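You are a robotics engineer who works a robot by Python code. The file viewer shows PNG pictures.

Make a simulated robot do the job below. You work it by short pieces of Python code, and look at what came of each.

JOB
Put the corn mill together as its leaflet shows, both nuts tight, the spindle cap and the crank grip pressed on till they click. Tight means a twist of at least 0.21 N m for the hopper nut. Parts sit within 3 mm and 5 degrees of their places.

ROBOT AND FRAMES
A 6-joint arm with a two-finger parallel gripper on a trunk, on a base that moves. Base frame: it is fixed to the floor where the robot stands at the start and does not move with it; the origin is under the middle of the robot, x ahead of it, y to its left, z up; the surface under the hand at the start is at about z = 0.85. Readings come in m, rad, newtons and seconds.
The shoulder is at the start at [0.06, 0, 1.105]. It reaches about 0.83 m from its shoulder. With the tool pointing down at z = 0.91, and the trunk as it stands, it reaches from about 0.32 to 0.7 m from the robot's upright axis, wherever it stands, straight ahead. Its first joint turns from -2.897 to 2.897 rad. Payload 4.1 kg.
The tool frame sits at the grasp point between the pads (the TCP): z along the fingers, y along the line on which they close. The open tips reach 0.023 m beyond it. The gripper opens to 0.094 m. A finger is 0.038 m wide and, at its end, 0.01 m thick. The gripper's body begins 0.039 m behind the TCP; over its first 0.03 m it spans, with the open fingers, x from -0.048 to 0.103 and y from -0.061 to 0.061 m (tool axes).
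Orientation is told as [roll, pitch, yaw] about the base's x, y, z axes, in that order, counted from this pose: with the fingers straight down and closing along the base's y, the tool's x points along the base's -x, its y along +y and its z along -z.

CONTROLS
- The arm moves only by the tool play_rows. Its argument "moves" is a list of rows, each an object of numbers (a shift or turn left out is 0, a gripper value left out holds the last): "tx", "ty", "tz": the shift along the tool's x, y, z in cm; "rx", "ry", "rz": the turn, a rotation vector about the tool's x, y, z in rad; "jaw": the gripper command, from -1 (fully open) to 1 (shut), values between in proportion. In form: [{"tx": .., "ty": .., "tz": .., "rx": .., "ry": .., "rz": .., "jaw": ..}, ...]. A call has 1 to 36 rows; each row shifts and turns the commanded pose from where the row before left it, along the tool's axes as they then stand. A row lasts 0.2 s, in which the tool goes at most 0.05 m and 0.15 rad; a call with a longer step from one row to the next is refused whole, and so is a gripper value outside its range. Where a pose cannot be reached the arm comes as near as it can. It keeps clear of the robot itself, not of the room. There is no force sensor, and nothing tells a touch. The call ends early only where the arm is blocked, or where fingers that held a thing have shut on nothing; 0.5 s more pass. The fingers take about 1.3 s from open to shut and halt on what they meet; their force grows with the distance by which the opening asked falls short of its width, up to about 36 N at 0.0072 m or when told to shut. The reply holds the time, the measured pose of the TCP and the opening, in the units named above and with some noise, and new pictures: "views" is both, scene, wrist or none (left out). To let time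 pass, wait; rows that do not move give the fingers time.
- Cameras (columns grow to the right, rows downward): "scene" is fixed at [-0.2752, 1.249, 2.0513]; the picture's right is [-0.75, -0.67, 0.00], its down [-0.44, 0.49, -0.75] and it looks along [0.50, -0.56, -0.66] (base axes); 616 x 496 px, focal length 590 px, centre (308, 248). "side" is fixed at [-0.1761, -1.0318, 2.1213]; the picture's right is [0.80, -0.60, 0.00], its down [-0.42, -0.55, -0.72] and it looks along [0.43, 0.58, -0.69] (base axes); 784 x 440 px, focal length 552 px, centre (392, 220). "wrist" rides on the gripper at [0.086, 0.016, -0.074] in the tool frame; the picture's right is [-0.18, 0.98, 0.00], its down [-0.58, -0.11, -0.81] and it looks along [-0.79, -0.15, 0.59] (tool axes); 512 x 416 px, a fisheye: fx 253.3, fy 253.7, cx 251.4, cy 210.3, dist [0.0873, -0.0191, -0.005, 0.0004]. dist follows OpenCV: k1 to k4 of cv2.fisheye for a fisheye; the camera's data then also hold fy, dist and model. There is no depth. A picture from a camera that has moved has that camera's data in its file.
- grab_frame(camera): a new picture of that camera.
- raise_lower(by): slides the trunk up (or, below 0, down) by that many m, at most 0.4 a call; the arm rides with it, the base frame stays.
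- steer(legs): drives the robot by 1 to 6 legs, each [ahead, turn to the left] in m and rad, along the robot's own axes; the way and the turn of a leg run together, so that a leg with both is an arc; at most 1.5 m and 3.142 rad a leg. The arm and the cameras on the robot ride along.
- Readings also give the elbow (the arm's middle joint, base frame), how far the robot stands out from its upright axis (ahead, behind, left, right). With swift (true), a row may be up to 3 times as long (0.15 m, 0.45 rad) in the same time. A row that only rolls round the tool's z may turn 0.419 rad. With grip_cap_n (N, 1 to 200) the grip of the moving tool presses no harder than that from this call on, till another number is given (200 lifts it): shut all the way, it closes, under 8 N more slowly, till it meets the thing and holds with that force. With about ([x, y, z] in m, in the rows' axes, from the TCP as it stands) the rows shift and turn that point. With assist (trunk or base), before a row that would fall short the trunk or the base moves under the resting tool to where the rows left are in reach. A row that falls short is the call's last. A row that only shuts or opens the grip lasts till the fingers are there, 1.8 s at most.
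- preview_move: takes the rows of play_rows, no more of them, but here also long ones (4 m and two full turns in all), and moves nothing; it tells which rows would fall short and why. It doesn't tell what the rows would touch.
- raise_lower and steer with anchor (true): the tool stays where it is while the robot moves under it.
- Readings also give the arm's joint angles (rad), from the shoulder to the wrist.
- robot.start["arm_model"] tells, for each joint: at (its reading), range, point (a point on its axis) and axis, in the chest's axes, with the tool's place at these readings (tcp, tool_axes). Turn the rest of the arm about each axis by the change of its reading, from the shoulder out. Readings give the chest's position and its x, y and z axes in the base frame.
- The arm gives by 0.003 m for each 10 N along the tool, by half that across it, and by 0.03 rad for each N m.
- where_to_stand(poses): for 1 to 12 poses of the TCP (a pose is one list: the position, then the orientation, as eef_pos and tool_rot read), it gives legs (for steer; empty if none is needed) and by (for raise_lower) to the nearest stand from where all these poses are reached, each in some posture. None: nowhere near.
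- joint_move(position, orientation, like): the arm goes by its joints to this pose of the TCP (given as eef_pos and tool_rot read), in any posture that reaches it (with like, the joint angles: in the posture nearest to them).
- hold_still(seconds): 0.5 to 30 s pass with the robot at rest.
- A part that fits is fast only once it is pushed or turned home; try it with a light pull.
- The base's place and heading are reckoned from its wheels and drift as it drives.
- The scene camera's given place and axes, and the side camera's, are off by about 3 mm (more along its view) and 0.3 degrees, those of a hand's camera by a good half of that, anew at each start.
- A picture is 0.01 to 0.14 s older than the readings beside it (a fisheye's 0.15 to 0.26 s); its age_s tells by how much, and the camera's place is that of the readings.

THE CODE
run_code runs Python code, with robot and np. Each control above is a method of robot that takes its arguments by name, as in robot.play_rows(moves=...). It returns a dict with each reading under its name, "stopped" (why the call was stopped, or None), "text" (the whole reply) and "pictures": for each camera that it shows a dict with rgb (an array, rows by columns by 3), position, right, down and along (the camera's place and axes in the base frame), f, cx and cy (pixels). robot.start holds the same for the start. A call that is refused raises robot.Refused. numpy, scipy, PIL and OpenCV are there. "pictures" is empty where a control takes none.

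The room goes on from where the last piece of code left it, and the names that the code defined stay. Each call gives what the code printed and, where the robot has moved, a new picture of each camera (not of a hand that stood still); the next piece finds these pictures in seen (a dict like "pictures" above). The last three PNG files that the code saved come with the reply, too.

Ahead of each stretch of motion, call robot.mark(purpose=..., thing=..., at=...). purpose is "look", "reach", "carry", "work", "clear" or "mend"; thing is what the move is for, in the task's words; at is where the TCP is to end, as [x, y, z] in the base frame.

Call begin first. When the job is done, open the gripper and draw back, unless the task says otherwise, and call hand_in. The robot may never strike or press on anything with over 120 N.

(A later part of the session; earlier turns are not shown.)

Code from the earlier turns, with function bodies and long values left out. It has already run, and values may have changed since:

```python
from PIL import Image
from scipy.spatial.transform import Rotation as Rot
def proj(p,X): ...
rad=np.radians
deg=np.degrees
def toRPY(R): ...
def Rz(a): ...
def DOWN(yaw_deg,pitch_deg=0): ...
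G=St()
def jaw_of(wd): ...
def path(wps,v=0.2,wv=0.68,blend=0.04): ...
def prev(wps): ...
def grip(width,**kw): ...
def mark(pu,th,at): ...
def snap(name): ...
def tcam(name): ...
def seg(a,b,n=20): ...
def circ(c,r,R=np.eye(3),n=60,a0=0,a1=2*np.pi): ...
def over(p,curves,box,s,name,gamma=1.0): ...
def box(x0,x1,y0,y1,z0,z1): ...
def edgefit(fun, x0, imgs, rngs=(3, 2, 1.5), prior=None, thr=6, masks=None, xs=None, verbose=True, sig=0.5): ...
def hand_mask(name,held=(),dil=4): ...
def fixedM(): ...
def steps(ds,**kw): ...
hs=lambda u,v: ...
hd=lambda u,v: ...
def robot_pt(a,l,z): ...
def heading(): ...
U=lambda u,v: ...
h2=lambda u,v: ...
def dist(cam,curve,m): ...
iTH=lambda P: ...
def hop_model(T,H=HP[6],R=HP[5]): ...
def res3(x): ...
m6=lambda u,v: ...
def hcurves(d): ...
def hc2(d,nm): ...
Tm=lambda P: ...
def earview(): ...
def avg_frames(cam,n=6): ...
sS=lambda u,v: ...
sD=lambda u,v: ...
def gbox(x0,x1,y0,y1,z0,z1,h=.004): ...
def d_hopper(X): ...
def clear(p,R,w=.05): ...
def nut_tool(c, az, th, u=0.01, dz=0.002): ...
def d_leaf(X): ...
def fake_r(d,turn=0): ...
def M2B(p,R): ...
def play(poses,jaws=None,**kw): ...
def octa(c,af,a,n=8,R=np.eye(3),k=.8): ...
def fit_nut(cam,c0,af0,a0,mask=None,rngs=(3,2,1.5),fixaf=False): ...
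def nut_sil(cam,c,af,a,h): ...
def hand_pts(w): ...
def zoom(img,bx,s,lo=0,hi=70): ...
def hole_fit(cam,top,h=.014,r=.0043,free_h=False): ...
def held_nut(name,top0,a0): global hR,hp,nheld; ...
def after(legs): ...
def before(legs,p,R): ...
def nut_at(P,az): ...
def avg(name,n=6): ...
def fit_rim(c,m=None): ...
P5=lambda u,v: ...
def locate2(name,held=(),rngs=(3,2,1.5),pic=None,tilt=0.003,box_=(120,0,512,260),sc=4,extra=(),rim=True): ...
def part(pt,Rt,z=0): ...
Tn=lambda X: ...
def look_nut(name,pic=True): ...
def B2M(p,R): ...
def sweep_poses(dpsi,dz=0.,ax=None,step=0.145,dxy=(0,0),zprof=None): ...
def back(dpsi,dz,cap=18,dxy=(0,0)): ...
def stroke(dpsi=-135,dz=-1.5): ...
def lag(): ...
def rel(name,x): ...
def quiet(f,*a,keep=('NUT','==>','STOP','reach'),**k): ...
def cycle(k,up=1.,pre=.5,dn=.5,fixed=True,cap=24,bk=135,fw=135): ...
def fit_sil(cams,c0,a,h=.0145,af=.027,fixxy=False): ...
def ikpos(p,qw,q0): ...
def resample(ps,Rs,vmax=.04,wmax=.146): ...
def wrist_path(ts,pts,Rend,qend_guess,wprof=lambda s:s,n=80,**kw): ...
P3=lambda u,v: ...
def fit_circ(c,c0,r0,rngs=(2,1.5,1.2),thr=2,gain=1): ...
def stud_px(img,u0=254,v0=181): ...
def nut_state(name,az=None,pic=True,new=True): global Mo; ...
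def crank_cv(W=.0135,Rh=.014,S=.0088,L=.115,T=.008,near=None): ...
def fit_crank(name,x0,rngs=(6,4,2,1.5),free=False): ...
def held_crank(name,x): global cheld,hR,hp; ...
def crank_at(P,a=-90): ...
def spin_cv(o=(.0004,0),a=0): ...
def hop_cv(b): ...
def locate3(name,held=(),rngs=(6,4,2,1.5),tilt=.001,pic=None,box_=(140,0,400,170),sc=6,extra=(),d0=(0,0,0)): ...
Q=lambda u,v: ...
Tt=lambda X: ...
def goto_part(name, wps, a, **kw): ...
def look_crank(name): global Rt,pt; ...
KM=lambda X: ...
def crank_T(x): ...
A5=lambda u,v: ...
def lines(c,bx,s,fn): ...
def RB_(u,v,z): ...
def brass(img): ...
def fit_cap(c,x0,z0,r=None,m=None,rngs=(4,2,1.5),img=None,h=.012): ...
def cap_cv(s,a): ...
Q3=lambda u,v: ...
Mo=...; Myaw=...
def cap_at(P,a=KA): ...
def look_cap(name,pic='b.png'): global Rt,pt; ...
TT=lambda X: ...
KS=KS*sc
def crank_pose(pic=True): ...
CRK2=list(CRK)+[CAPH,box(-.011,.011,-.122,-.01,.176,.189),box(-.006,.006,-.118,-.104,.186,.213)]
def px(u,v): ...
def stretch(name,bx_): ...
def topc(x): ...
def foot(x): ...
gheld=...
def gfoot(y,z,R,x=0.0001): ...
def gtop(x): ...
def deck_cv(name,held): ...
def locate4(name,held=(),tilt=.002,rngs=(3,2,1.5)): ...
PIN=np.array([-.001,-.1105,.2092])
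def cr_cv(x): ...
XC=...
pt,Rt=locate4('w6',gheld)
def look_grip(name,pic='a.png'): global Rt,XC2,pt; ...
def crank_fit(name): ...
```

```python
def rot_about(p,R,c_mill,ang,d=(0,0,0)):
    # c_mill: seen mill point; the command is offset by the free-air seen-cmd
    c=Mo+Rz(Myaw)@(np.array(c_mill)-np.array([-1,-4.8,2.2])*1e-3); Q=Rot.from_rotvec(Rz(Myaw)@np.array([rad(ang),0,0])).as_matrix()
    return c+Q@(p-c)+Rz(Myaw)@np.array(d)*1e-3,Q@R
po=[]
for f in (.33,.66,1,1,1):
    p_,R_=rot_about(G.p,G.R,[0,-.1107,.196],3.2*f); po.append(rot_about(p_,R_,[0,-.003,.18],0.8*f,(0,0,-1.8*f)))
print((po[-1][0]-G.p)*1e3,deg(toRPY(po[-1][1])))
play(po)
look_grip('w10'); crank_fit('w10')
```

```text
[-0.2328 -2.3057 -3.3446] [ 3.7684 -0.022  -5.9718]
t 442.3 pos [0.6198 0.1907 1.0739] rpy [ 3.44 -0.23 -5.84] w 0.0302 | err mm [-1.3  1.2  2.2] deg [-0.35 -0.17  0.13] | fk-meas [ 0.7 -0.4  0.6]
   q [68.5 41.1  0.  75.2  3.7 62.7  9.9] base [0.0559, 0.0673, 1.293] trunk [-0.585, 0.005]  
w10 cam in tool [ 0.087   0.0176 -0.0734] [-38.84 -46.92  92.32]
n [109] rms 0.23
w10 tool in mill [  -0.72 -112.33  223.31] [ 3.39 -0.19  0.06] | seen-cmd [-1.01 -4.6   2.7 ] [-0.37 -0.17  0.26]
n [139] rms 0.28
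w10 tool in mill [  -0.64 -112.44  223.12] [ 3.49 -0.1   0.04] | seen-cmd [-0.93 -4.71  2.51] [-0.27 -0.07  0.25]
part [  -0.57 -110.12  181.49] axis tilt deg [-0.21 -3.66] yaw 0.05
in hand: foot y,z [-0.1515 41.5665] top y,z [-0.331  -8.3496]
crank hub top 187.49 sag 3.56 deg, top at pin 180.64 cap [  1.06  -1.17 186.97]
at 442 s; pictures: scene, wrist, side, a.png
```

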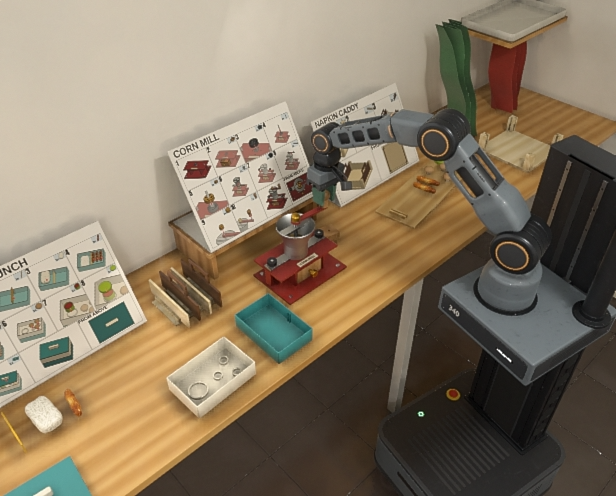

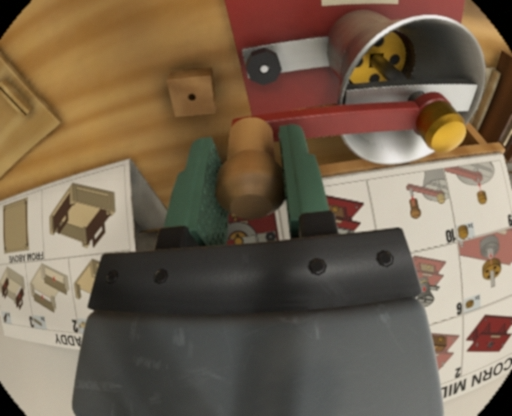

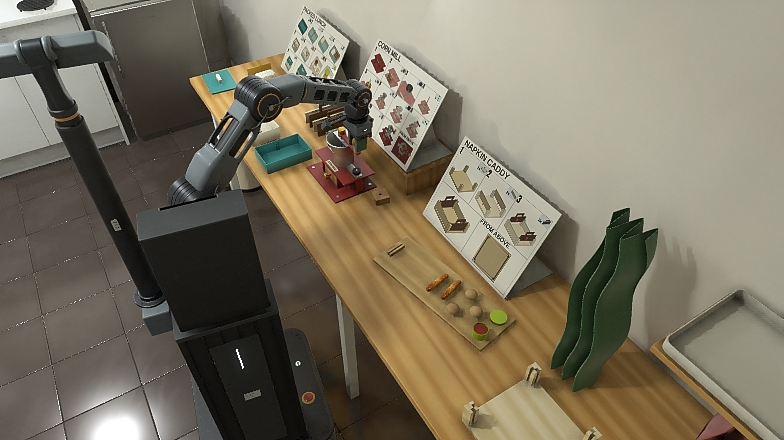

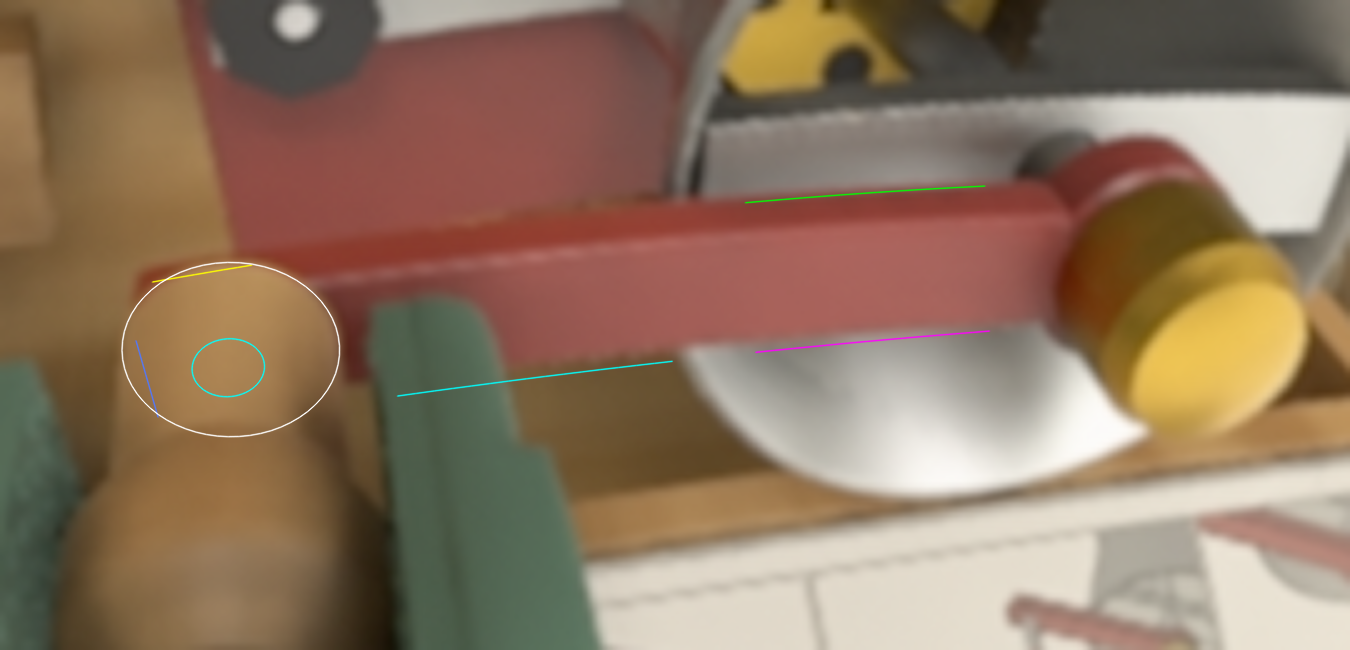

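```python
def gap_fit(name):
    # crank in the tool frame, pin on the grip's axis: returns gap under the foot and relative tilt
    ct=tcam(name); m=hand_mask(name,gheld,2); W=XC[3]
    def cv(x):
        R=Rz(x[2])@Rot.from_rotvec([x[1],0,0]).as_matrix(); o=np.array([0,-.0002,.0417+x[0]])
        return [o+X@R.T for X in (seg([-W/2,.012,0],[-W/2,.05,0],20),seg([-W/2,.06,0],[-W/2,.09,0],14),seg([W/2,.06,.0086],[W/2,.09,.0086],14),seg([W/2,-.007,.0086],[W/2,.002,.0086],8))]
    x=edgefit(lambda x:[[proj(ct,X) for X in cv([x[0],x[1],rad(.5)])]],[G.gap0,0],[ct['rgb']],rngs=(5,3,2,1.5),thr=3,masks=[m],verbose=False); print(name,'gap %.2f mm, rel tilt %.2f'%(x[0]*1e3,deg(x[1])))
for nm,g0 in (('w8',.008),('w9',.003),('w10',.001)): G.gap0=g0; gap_fit(nm)
steps([[0,0,-1.1],[0,0,-2.2],[0,0,-2.2],[0,0,-2.2]])
look_grip('w11'); crank_fit('w11'); gap_fit('w11')
```

```text
w8 gap 7.21 mm, rel tilt -1.44
w9 gap 3.52 mm, rel tilt -3.22
w10 gap 0.68 mm, rel tilt -0.13
t 443.2 pos [0.6218 0.1906 1.0716] rpy [ 3.95  0.   -6.07] w 0.0302 | err mm [0.7 1.1 2.1] deg [ 0.19  0.   -0.1 ] | fk-meas [-1.  -0.   1.4]
   q [68.7 41.4  0.  74.9  4.4 62.9  9.4] base [0.0559, 0.0673, 1.293] trunk [-0.585, 0.005]  
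w11 cam in tool [ 0.0882  0.0153 -0.0725] [-38.89 -46.71  92.38]
n [114] rms 0.22
w11 tool in mill [  -0.5  -112.68  222.41] [ 3.94 -0.   -0.05] | seen-cmd [-0.79 -4.96  4.  ] [0.17 0.02 0.16]
n [127] rms 0.22
w11 tool in mill [  -0.52 -112.62  222.36] [ 3.93 -0.06 -0.04] | seen-cmd [-0.81 -4.89  3.95] [ 0.16 -0.04  0.16]
part [  -0.47 -109.98  180.74] axis tilt deg [-0.18 -4.1 ] yaw -0.03
in hand: foot y,z [-0.1832 41.6783] top y,z [-0.3095 -8.3981]
crank hub top 187.78 sag 3.96 deg, top at pin 180.17 cap [  1.49  -1.   186.86]
w11 gap 0.55 mm, rel tilt -0.01
at 443 s; pictures: scene, wrist, side, a.png
```

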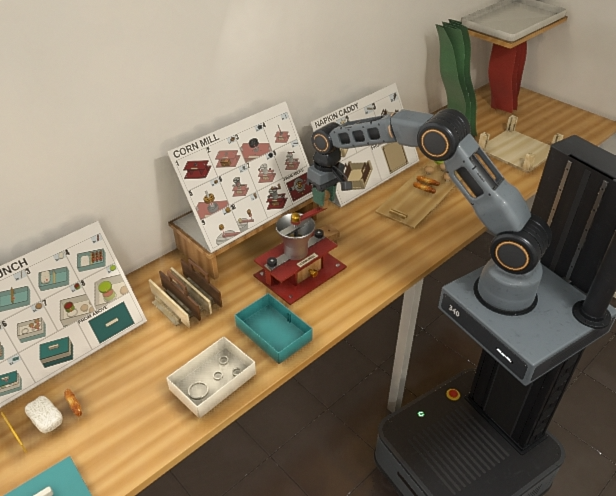

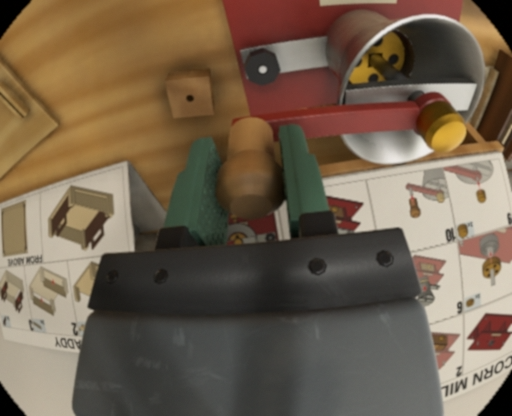

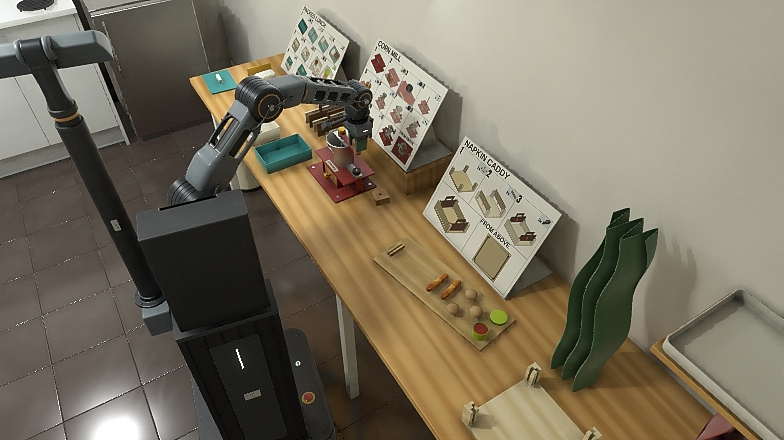

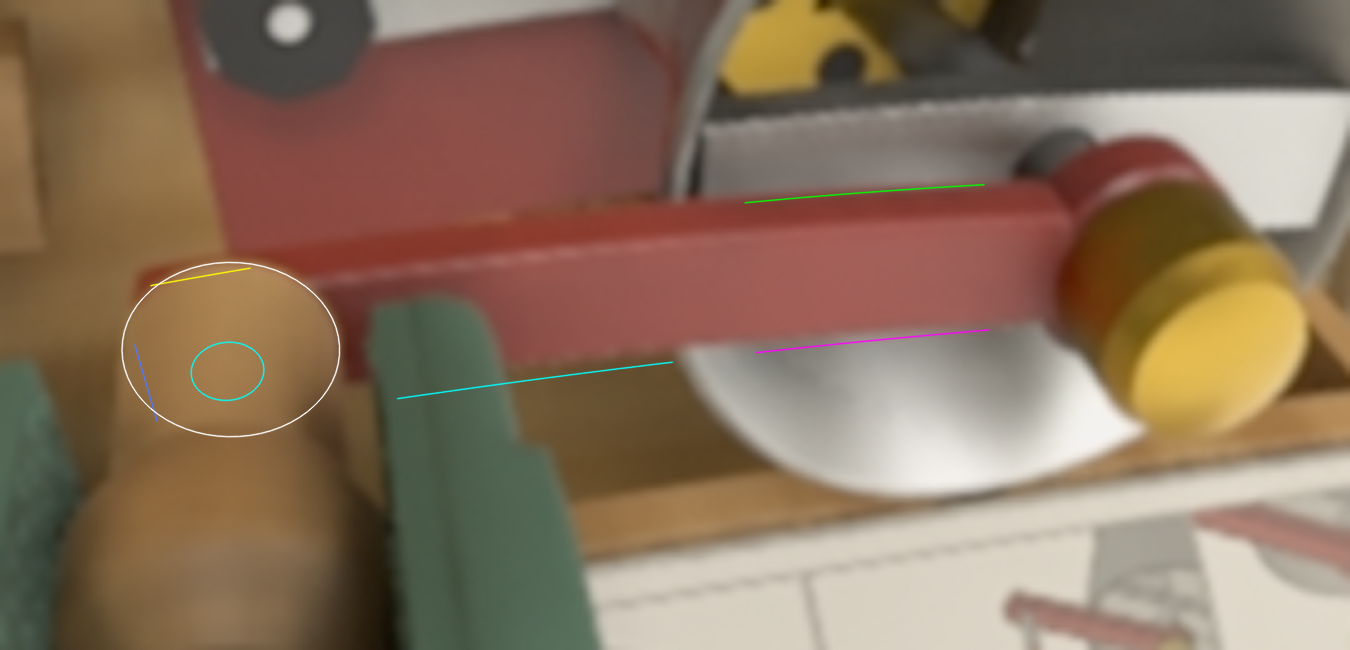

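```python
po=[]
for f,dz in ((.1,1.5),(.4,1.7),(.7,1.7),(1,2.2),(1,3.7),(1,3.7),(1,3.7)):
    po.append(rot_about(G.p,G.R,[0,-.003,.18],-3.7*f,(0,0,dz)))
print((po[-1][0]-G.p)*1e3,deg(toRPY(po[-1][1])))
mark('work','crank grip',po[-1][0])
play(po)
G.d=np.array([-1,-4.8,2]); look_grip('w12'); crank_fit('w12'); gap_fit('w12')
```

```text
[ 0.2862  2.8345 10.6835] [ 0.0684 -0.0352 -5.97  ]
t 444.7 pos [0.6198 0.194  1.0795] rpy [-0.52  0.06 -5.96] w 0.0302 | err mm [-1.6  1.6 -0.7] deg [-0.57  0.15  0.01] | fk-meas [-0.  -0.3  1. ]
   q [67.  41.3  0.  73.6 -0.5 65.2 13.3] base [0.0559, 0.0673, 1.293] trunk [-0.585, 0.005]  
w12 cam in tool [ 0.0871  0.0165 -0.0746] [-39.06 -46.96  92.27]
n [114] rms 0.22
w12 tool in mill [  -1.25 -109.2   231.01] [-0.55  0.08 -0.08] | seen-cmd [-1.54 -4.32  1.92] [-0.62  0.12  0.12]
n [147] rms 0.25
w12 tool in mill [  -1.29 -109.22  231.01] [-0.54  0.13 -0.13] | seen-cmd [-1.58 -4.34  1.92] [-0.6   0.17  0.07]
part [  -1.39 -109.83  189.31] axis tilt deg [0.02 0.36] yaw -0.11
in hand: foot y,z [-0.1839 41.6657] top y,z [-0.2593 -8.3588]
crank hub top 186.52 sag -0.42 deg, top at pin 187.33 cap [ -0.1    0.09 187.57]
w12 gap 0.82 mm, rel tilt -0.03
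at 445 s; pictures: scene, wrist, side, a.png
```

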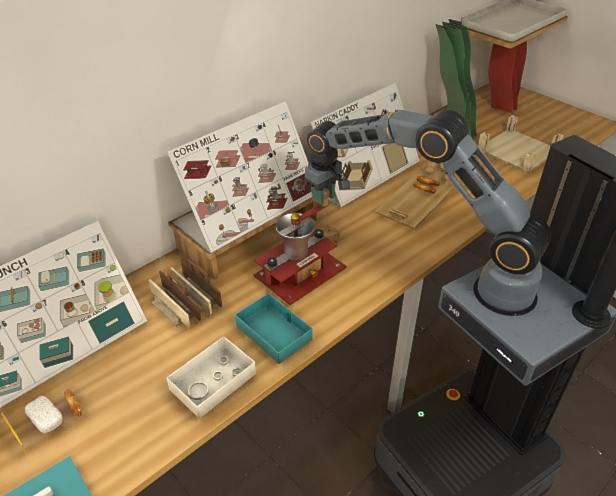

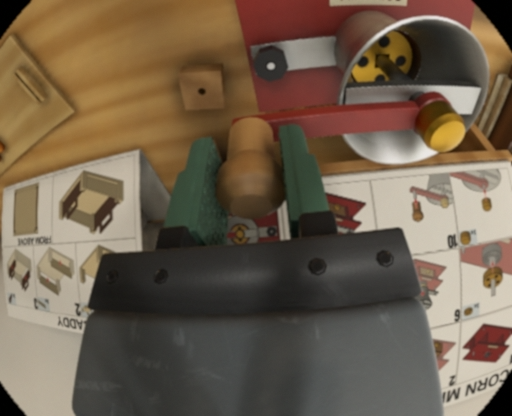

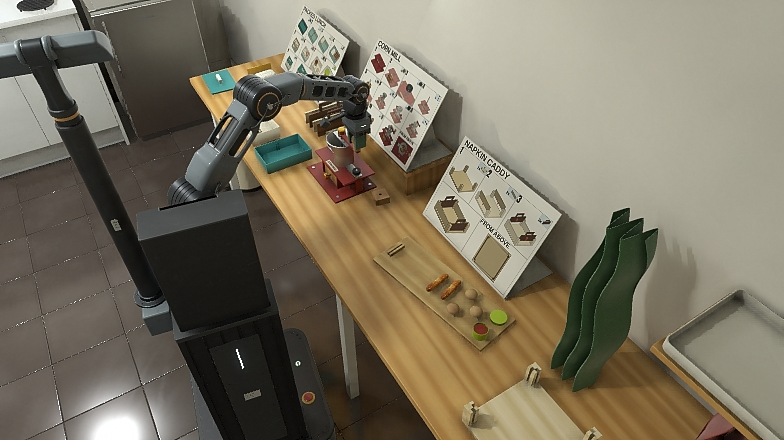

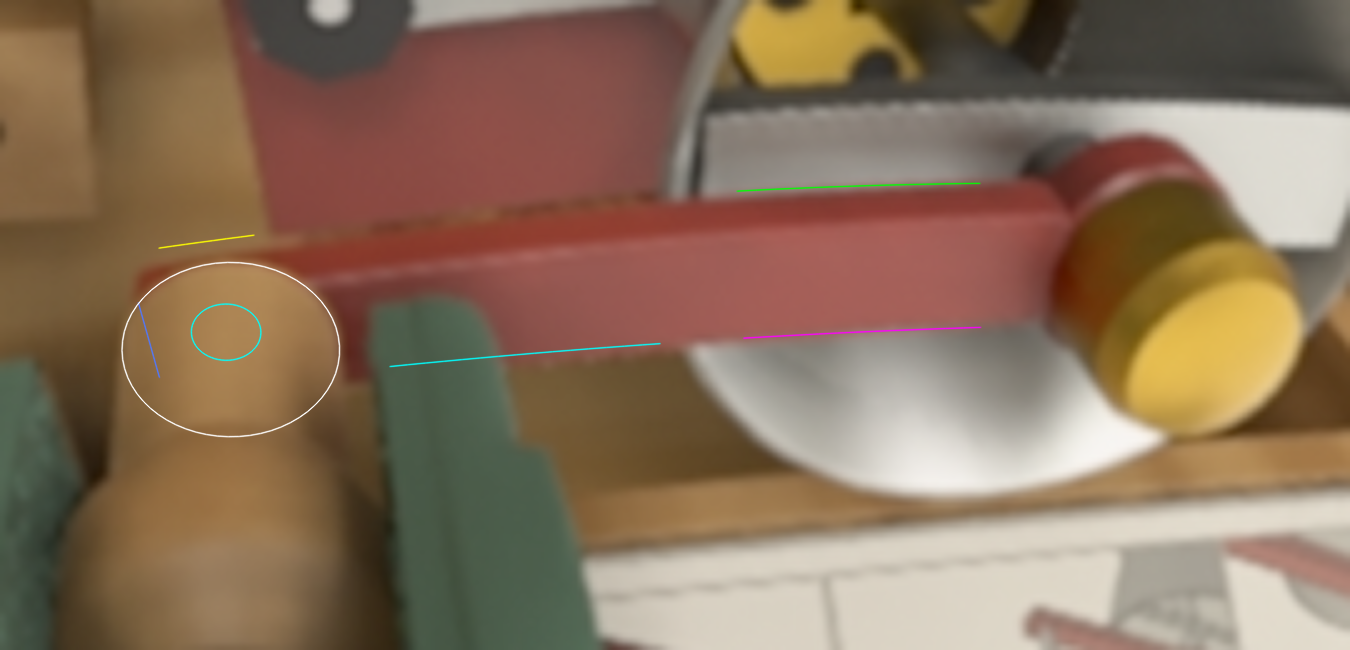

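```python
pe=G.p+Rz(Myaw)@np.array([-.03,0,.085])
mark('clear','crank grip',pe)
steps([[0,0,-1.5],[0,0,-2.8]])
grip(.06)
po=path([(G.p+[0,0,.045],None,.09),(pe,None,.12)],.2,.68,.03); play(po+[po[-1]],[None]*3+[-1]*(len(po)-2))
snap('f1'); avg('f1',10)
GR=np.vstack([circ([0,-.111,z],.017) for z in (.183,.238)]); CRK2=CRK2+[GR]
locate3('f1',(),extra=CRK2,d0=(-1,-4.5,2.5)); pt,Rt=locate4('f1',()); c=G.V['f1']['mcam']
over(c,cr_cv(XC),(190,10,460,170),5,'b.png',gamma=.8)
crank_pose()
```

```text
t 445.4 pos [0.6214 0.1944 1.0797] rpy [-0.06 -0.17 -5.9 ] w 0.0302 | err mm [0.  2.  2.3] deg [-0.14 -0.12  0.07] | fk-meas [-0.7 -0.4 -0.2]
   q [67.1 41.4  0.  73.6  0.  64.8 13. ] base [0.0559, 0.0673, 1.293] trunk [-0.585, 0.005]  
t 446.4 pos [0.6229 0.1937 1.0786] rpy [ 0.06 -0.17 -5.9 ] w 0.0602 | err mm [1.5 1.3 1.2] deg [-0.03 -0.13  0.07] | fk-meas [-1.9 -0.3  0.3]
   q [67.2 41.5  0.  73.6  0.1 64.7 12.9] base [0.0559, 0.0673, 1.293] trunk [-0.585, 0.005]  
t 448.2 pos [0.5915 0.1967 1.1649] rpy [-0.29 -0.06 -5.84] w 0.0938 | err mm [-0.   1.3 -0.3] deg [-0.36  0.01  0.13] | fk-meas [0.1 0.7 2.1]
   q [66.3 31.2  0.  75.2 -0.2 73.6 13.8] base [0.0559, 0.0673, 1.293] trunk [-0.585, 0.005]  
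f1 cam in tool [ 0.0876  0.0178 -0.0745] [-38.69 -46.62  92.5 ]
n [108] rms 0.28
f1 tool in mill [ -29.9  -109.46  316.75] [-0.28 -0.06  0.11] | seen-cmd [-0.18 -4.58  2.66] [-0.34 -0.03  0.31]
n [178] rms 0.29
f1 tool in mill [ -29.   -109.67  314.44] [ 0.15  0.27 -0.09] | seen-cmd [ 0.72 -4.79  0.34] [0.08 0.3  0.11]
at 448 s; pictures: scene, wrist, side, b.png, a.png, c.png
```

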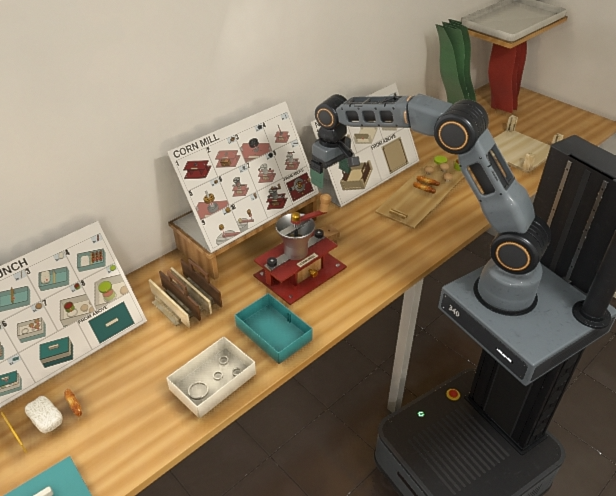

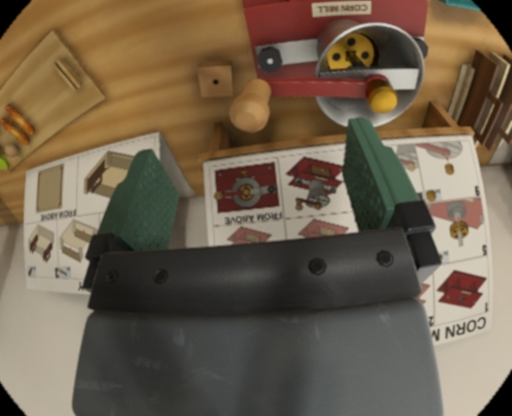

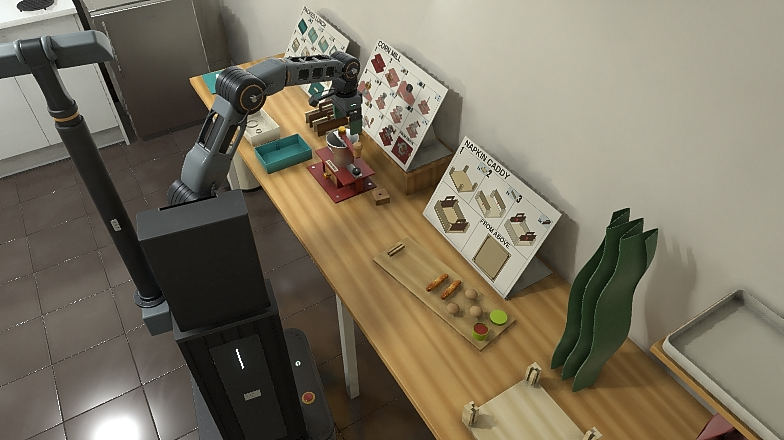

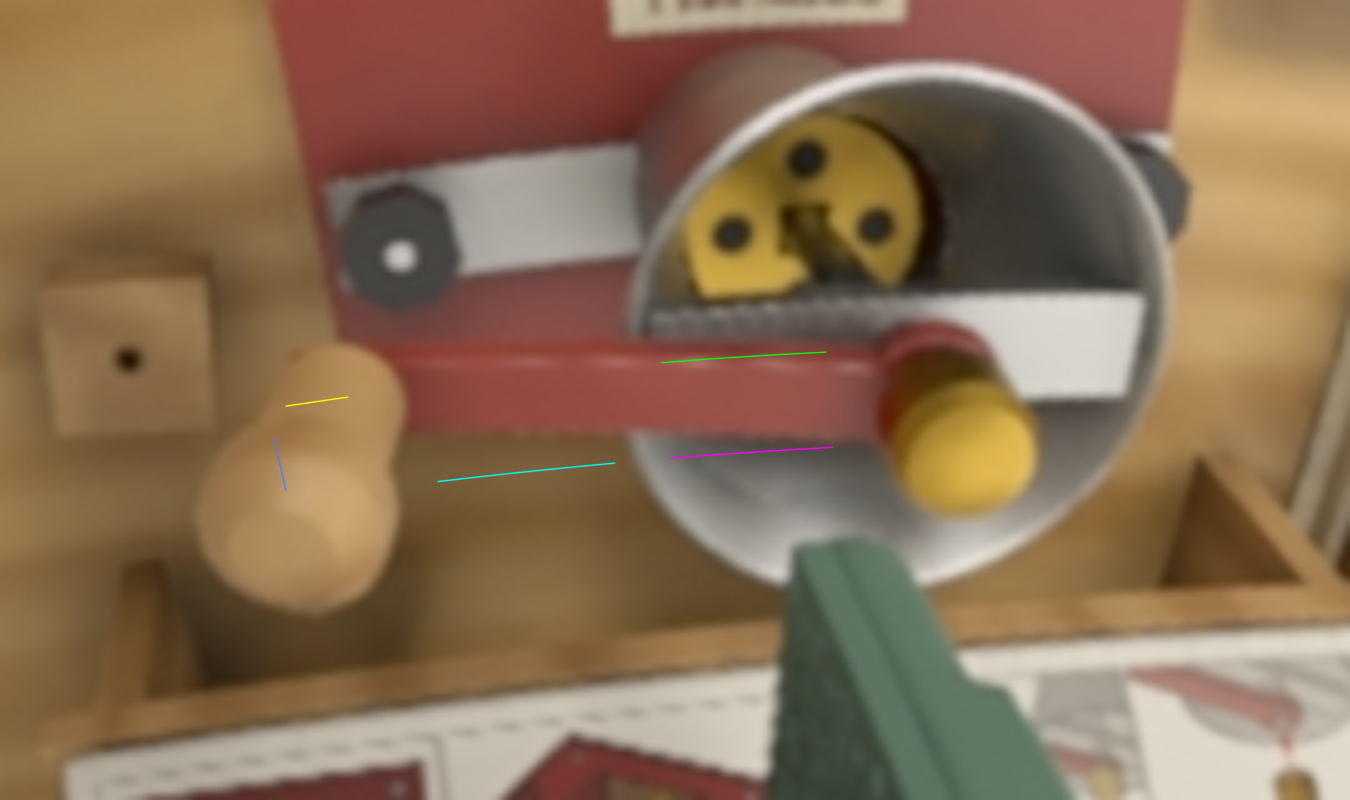

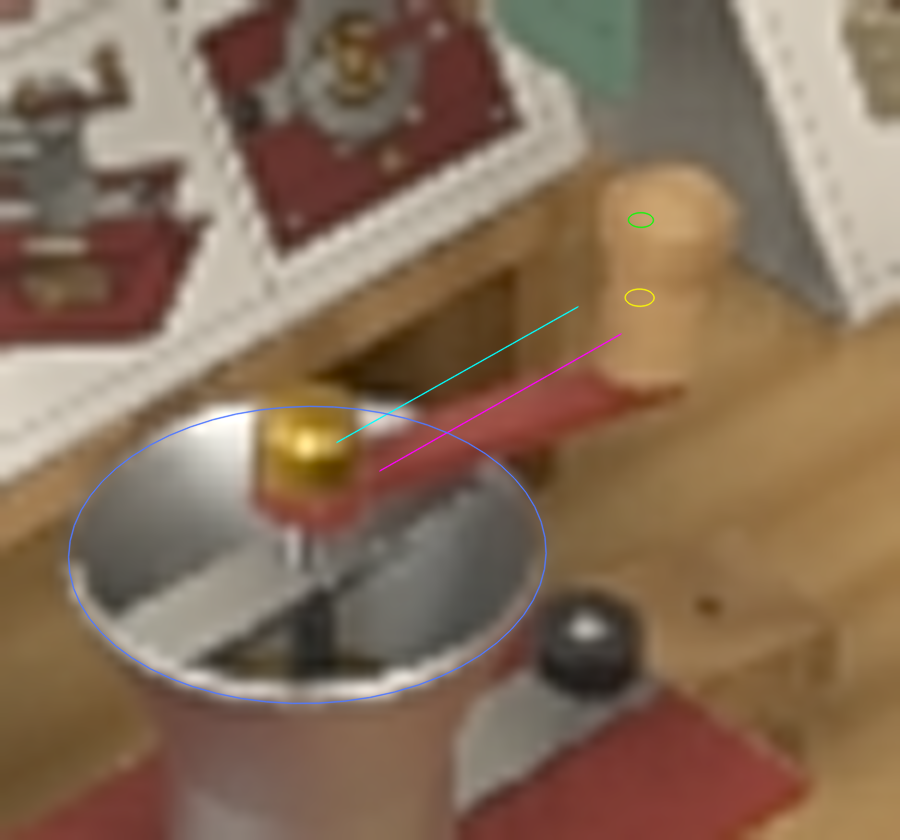

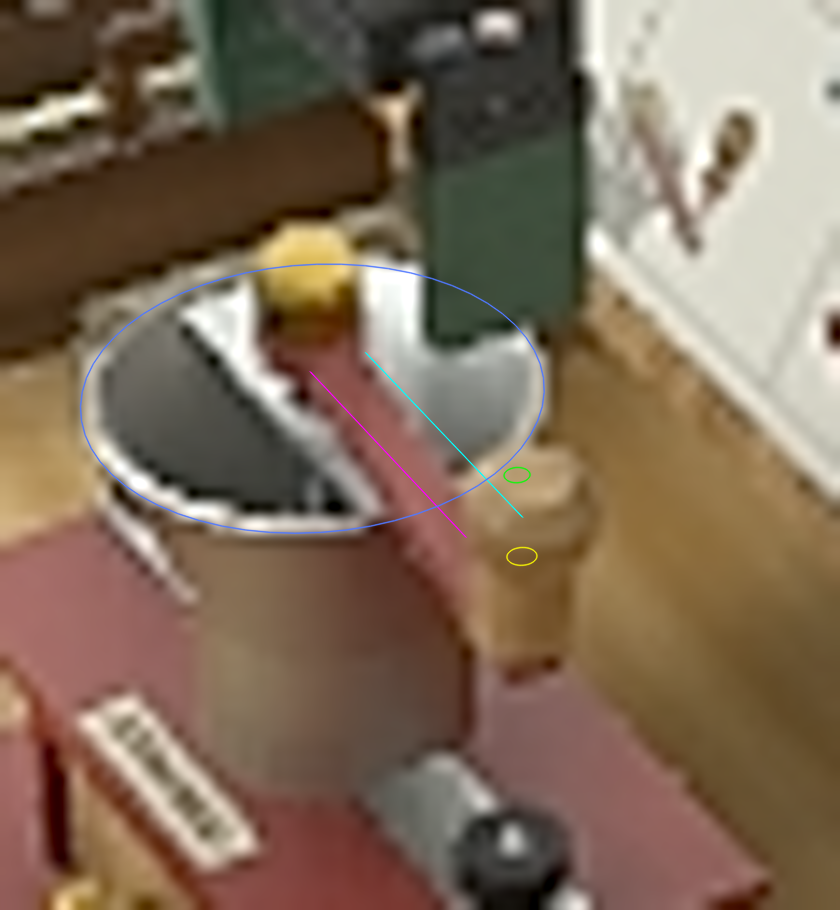

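```python
pt,Rt=locate3('f1',(),extra=CRK2+[box(-.011,.011,-.122,-.01,.155,.189)],d0=(-1,-4.5,2.5)); c=G.V['f1']['mcam']
x=edgefit(lambda x:[[proj(c,X) for X in cr_cv([x[0],x[2],x[1],XC[3],XC[4]])[:3]]],[.188,rad(11),XC[1]],[c['rgb']],rngs=(4,3,2,1.5),thr=3,prior=lambda x:np.array([(x[2]-XC[1])/.003*.3]))
print('crank',x*[1e3,57.3,57.3])
a=np.arctan2(c['position'][1],c['position'][0])
def capm(k): return [k[:3]+X@Rot.from_rotvec([k[3],0,0]).as_matrix().T for X in cap_cv(KS,a)]
k=edgefit(lambda k:[[proj(c,X) for X in capm(k)]],[.0006,-.0005,.190,0],[c['rgb']],rngs=(4,3,2,1.5),thr=3,prior=lambda k:np.array([(k[0]-.0006)/.0001*.3])); print('cap',k*[1e3,1e3,1e3,57.3])
over(c,capm(k),(355,65,410,120),16,'a.png',gamma=.8)
ims=[]
for nm in ('w8','w9','w10','w11','w12'):
    cc=G.V[nm]['mcam']; u=proj(cc,np.array([[0,0,.192]]))[0].round().astype(int); ims.append(zoom(cc['rgb'],(u[0]-32,u[1]-35,u[0]+38,u[1]+42),4,0,220))
Image.fromarray(np.hstack(ims)).save('b.png')
```

```text
n [93] rms 0.3
f1 tool in mill [ -30.14 -109.28  316.55] [-0.28 -0.07 -0.04] | seen-cmd [-0.43 -4.4   2.46] [-0.35 -0.03  0.17]
n [44] rms 0.15
crank [189.4085  12.9926  -0.494 ]
n [91] rms 0.31
cap [  0.6696  -0.4392 189.9742   6.4385]
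at 448 s; pictures: a.png, b.png
```

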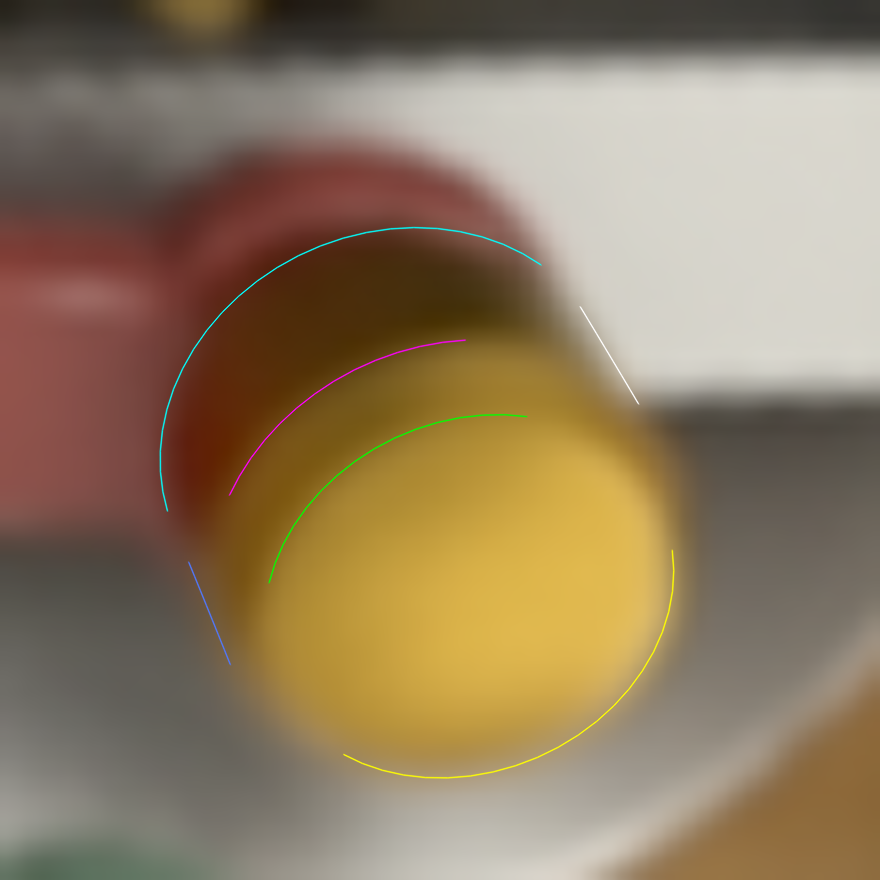

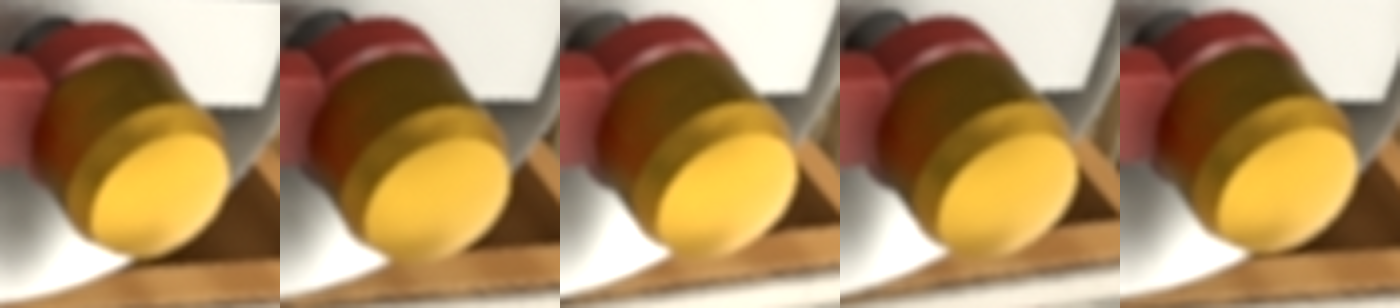

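```python
pc_,Rc_=M2B(np.array([.0006+.0006,-.0006+.0035,.240]),DOWN(0))
mark('mend','spindle cap',pc_-[0,0,.027])
wps=[(pc_+[-.003,-.012,.025],Rc_,.15),(pc_,Rc_,.08)]
prev(wps); po=path(wps,.2,.68,.04); play(po+[po[-1]]*2,[jaw_of(.046)]*(len(po)+2))
CRK3=CRK2+[box(-.011,.011,-.122,-.01,.155,.189)]
snap('m1'); avg('m1',8); pt,Rt=locate3('m1',(),extra=CRK3,d0=(-.6,-3.5,2.5)); c=G.V['m1']['mcam']
a=np.arctan2(c['position'][1],c['position'][0])
k=edgefit(lambda k:[[proj(c,X) for X in capm(k)]],k,[c['rgb']],rngs=(4,3,2,1.5),thr=3,prior=lambda k:np.array([(k[0]-.0006)/.0001*.3])); print('cap',k*[1e3,1e3,1e3,57.3])
over(c,capm(k),(190,70,320,170),9,'a.png',gamma=.8)
```

```text
every row is in reach
t 450.2 pos [0.6331 0.3021 1.0925] rpy [-0.4   0.06 -5.96] w 0.0463 | err mm [-0.   2.6  1.4] deg [-0.39  0.1  -0.19] | fk-meas [-0.2 -0.8  0.6]
   q [56.8 48.5  0.  58.9 -0.2 72.8 23.4] base [0.0559, 0.0673, 1.293] trunk [-0.585, 0.005]  
m1 cam in tool [ 0.0875  0.0153 -0.0736] [-38.89 -46.69  92.42]
n [113] rms 0.25
m1 tool in mill [  0.55   0.76 242.05] [-0.43  0.06 -0.66] | seen-cmd [-0.65 -2.14  2.05] [-0.43  0.07 -0.66]
n [90] rms 0.31
cap [  0.7915  -0.2154 188.9671   8.307 ]
at 450 s; pictures: scene, wrist, side, a.png
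```

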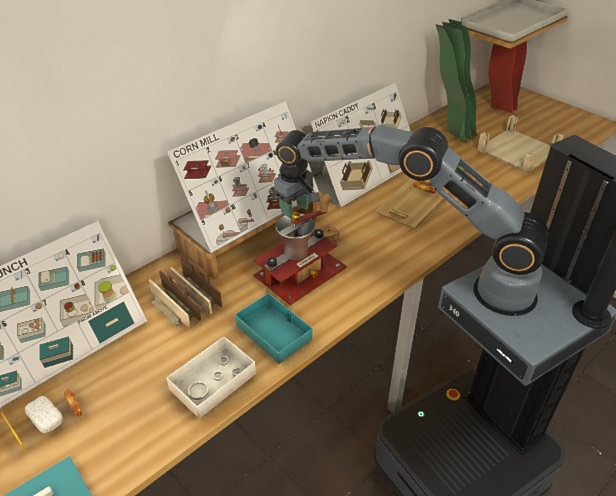

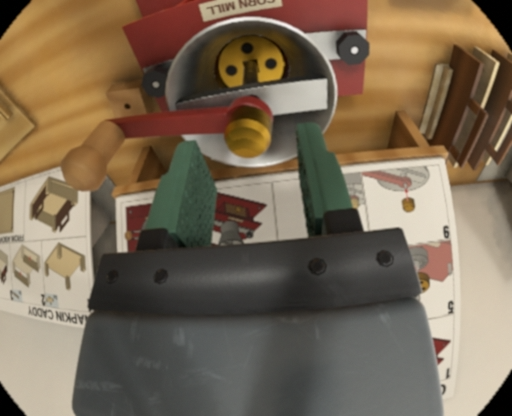

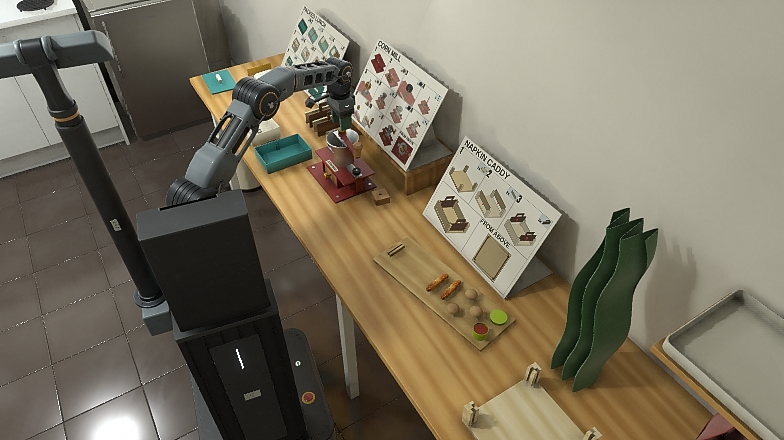

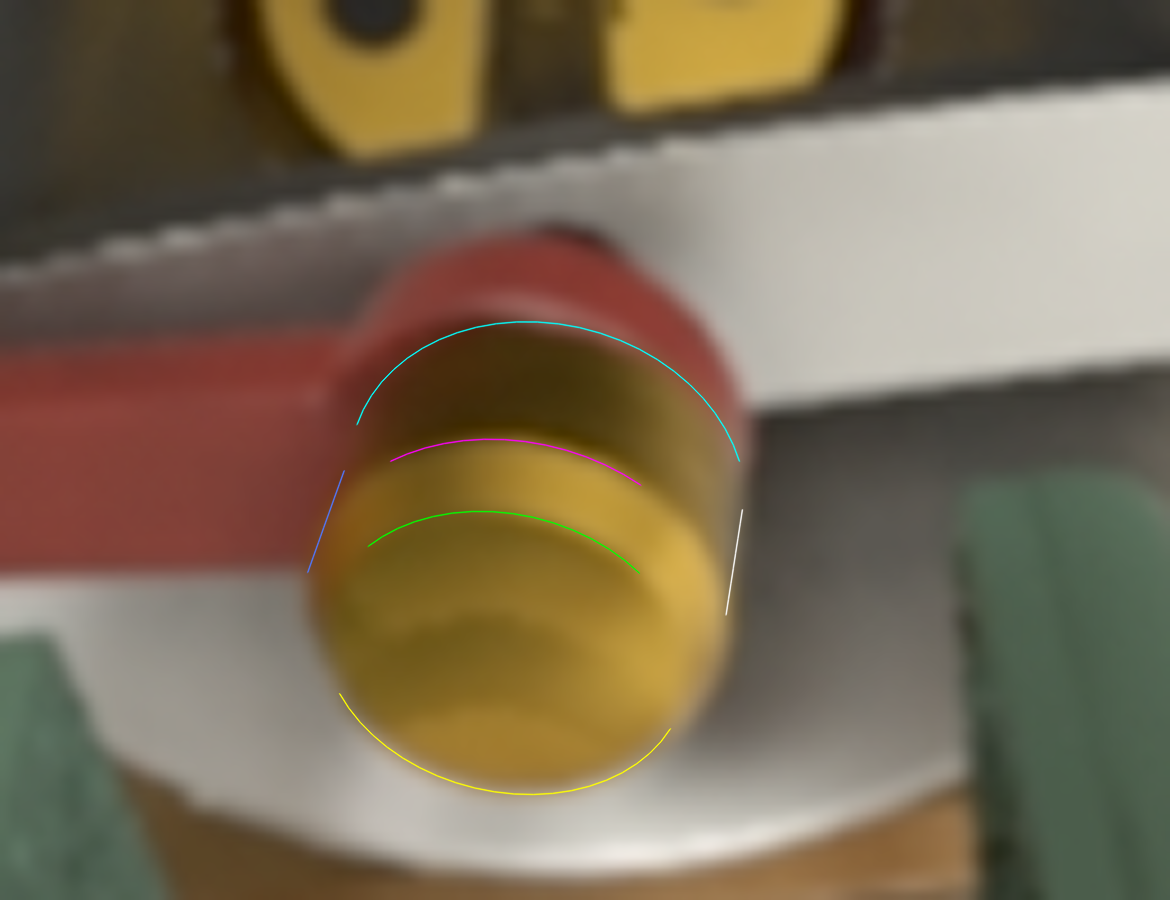

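```python
d=np.array([.6,-.3,216.5])-pt*1e3; print(d)
po=path([(G.p+Rz(Myaw)@d*1e-3,None,.05)],.2,.68,.02); play(po)
grip(0)
hp=np.array([0,-.0003,.0268]); hR=DOWN(0).T
def look_cap2(name,pic='a.png'):
    global pt,Rt,k
    snap(name); avg(name,8); pt,Rt=locate3(name,(),extra=CRK3,d0=G.d); c=G.V[name]['mcam']
    global a; a=np.arctan2(c['position'][1],c['position'][0])
    k=edgefit(lambda k:[[proj(c,X) for X in capm(k)[:4]]],[.0006,pt[1]-.0003,pt[2]-hp[2],0],[c['rgb']],rngs=(4,3,2,1.5),thr=3,prior=lambda k:np.array([(k[0]-.0006)/.00005*.3])); print('cap',k*[1e3,1e3,1e3,57.3],'below tcp',(pt[2]-k[2])*1e3)
    over(c,capm(k)[:4]+cr_cv([.187,XC[1],0,XC[3],XC[4]]),(30,70,370,240),4,pic,gamma=.8)
look_cap2('m2')
```

```text
[  0.0467  -1.0592 -25.5541]
t 451.5 pos [0.6329 0.2988 1.0657] rpy [-0.4   0.06 -5.96] w 0.0463 | err mm [-0.1  0.3  0.1] deg [-0.39  0.1  -0.19] | fk-meas [-1.   1.1  1.1]
   q [56.9 49.7  0.  61.3 -0.2 69.3 23.3] base [0.0559, 0.0673, 1.293] trunk [-0.585, 0.005]  
t 452.6 pos [0.6331 0.2991 1.0662] rpy [-0.17  0.06 -5.96] w 0.0247 | err mm [0.1 0.6 0.6] deg [-0.17  0.07 -0.19] | fk-meas [-0.3  1.3  2. ]
   q [56.9 49.7  0.  61.1 -0.1 69.3 23.2] base [0.0559, 0.0673, 1.293] trunk [-0.585, 0.005]  
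m2 cam in tool [ 0.0885  0.0169 -0.0747] [-38.85 -46.72  92.34]
n [93] rms 0.28
m2 tool in mill [  0.52  -1.   216.66] [-0.21  0.11 -0.91] | seen-cmd [-0.73 -2.84  2.21] [-0.21  0.11 -0.91]
n [71] rms 0.35
cap [  0.5953  -1.1463 190.6233   1.0025] below tcp 26.033065364745394
at 453 s; pictures: scene, wrist, side, a.png
```

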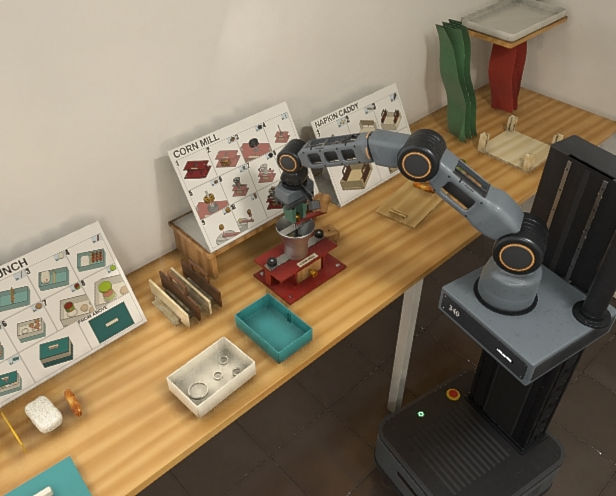

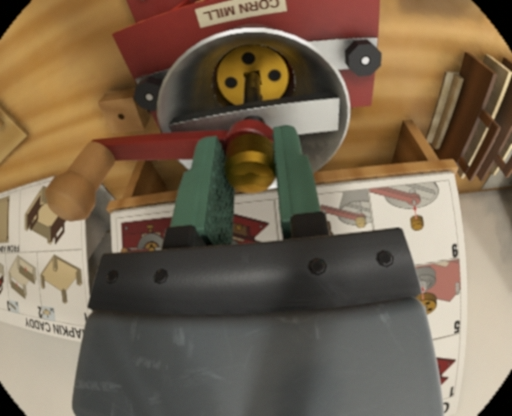

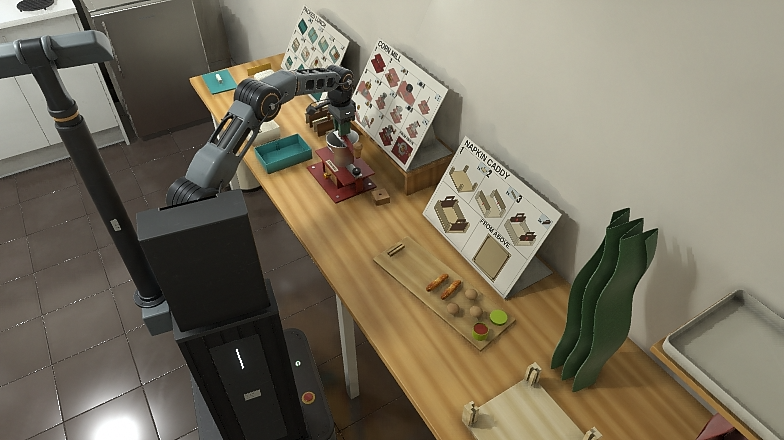

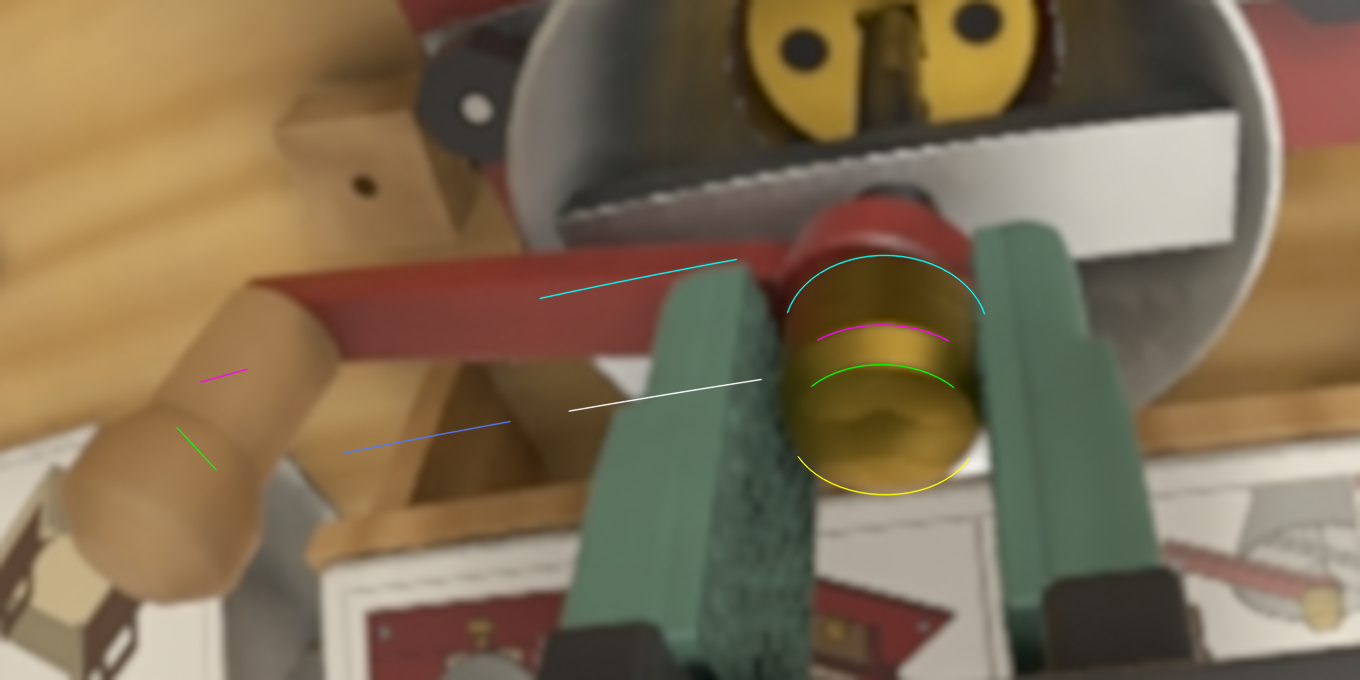

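```python
hp=np.array([0,-.0003,.026])
mark('mend','spindle cap',G.p+[0,0,-.003])
steps([[0,.3,-1.2],[0,.55,-2.5],[0,.55,-4],[0,.55,-6],[0,.55,-8.5],[0,.55,-11],[0,.55,-13],[0,.55,-13],[0,.55,-13]])
G.d=np.array([-.9,-2.8,11.5]); look_cap2('m3')
```

```text
t 454.5 pos [0.6324 0.301  1.0632] rpy [ 0.   -0.34 -5.96] w 0.0249 | err mm [-0.7  2.  10.6] deg [-0.04 -0.34 -0.19] | fk-meas [ 1.3 -1.2 -0.4]
   q [56.9 50.1  0.  61.2 -0.2 68.6 23.3] base [0.0559, 0.0673, 1.293] trunk [-0.585, 0.005]  
m3 cam in tool [ 0.0874  0.0163 -0.0734] [-38.72 -46.79  92.42]
n [94] rms 0.28
m3 tool in mill [  0.48  -0.81 213.05] [-0.04 -0.29 -0.89] | seen-cmd [-0.76 -3.2  11.6 ] [-0.05 -0.29 -0.89]
n [73] rms 0.32
cap [  0.6264  -1.146  187.2218   0.2249] below tcp 25.826465678356197
at 455 s; pictures: scene, wrist, side, a.png
```

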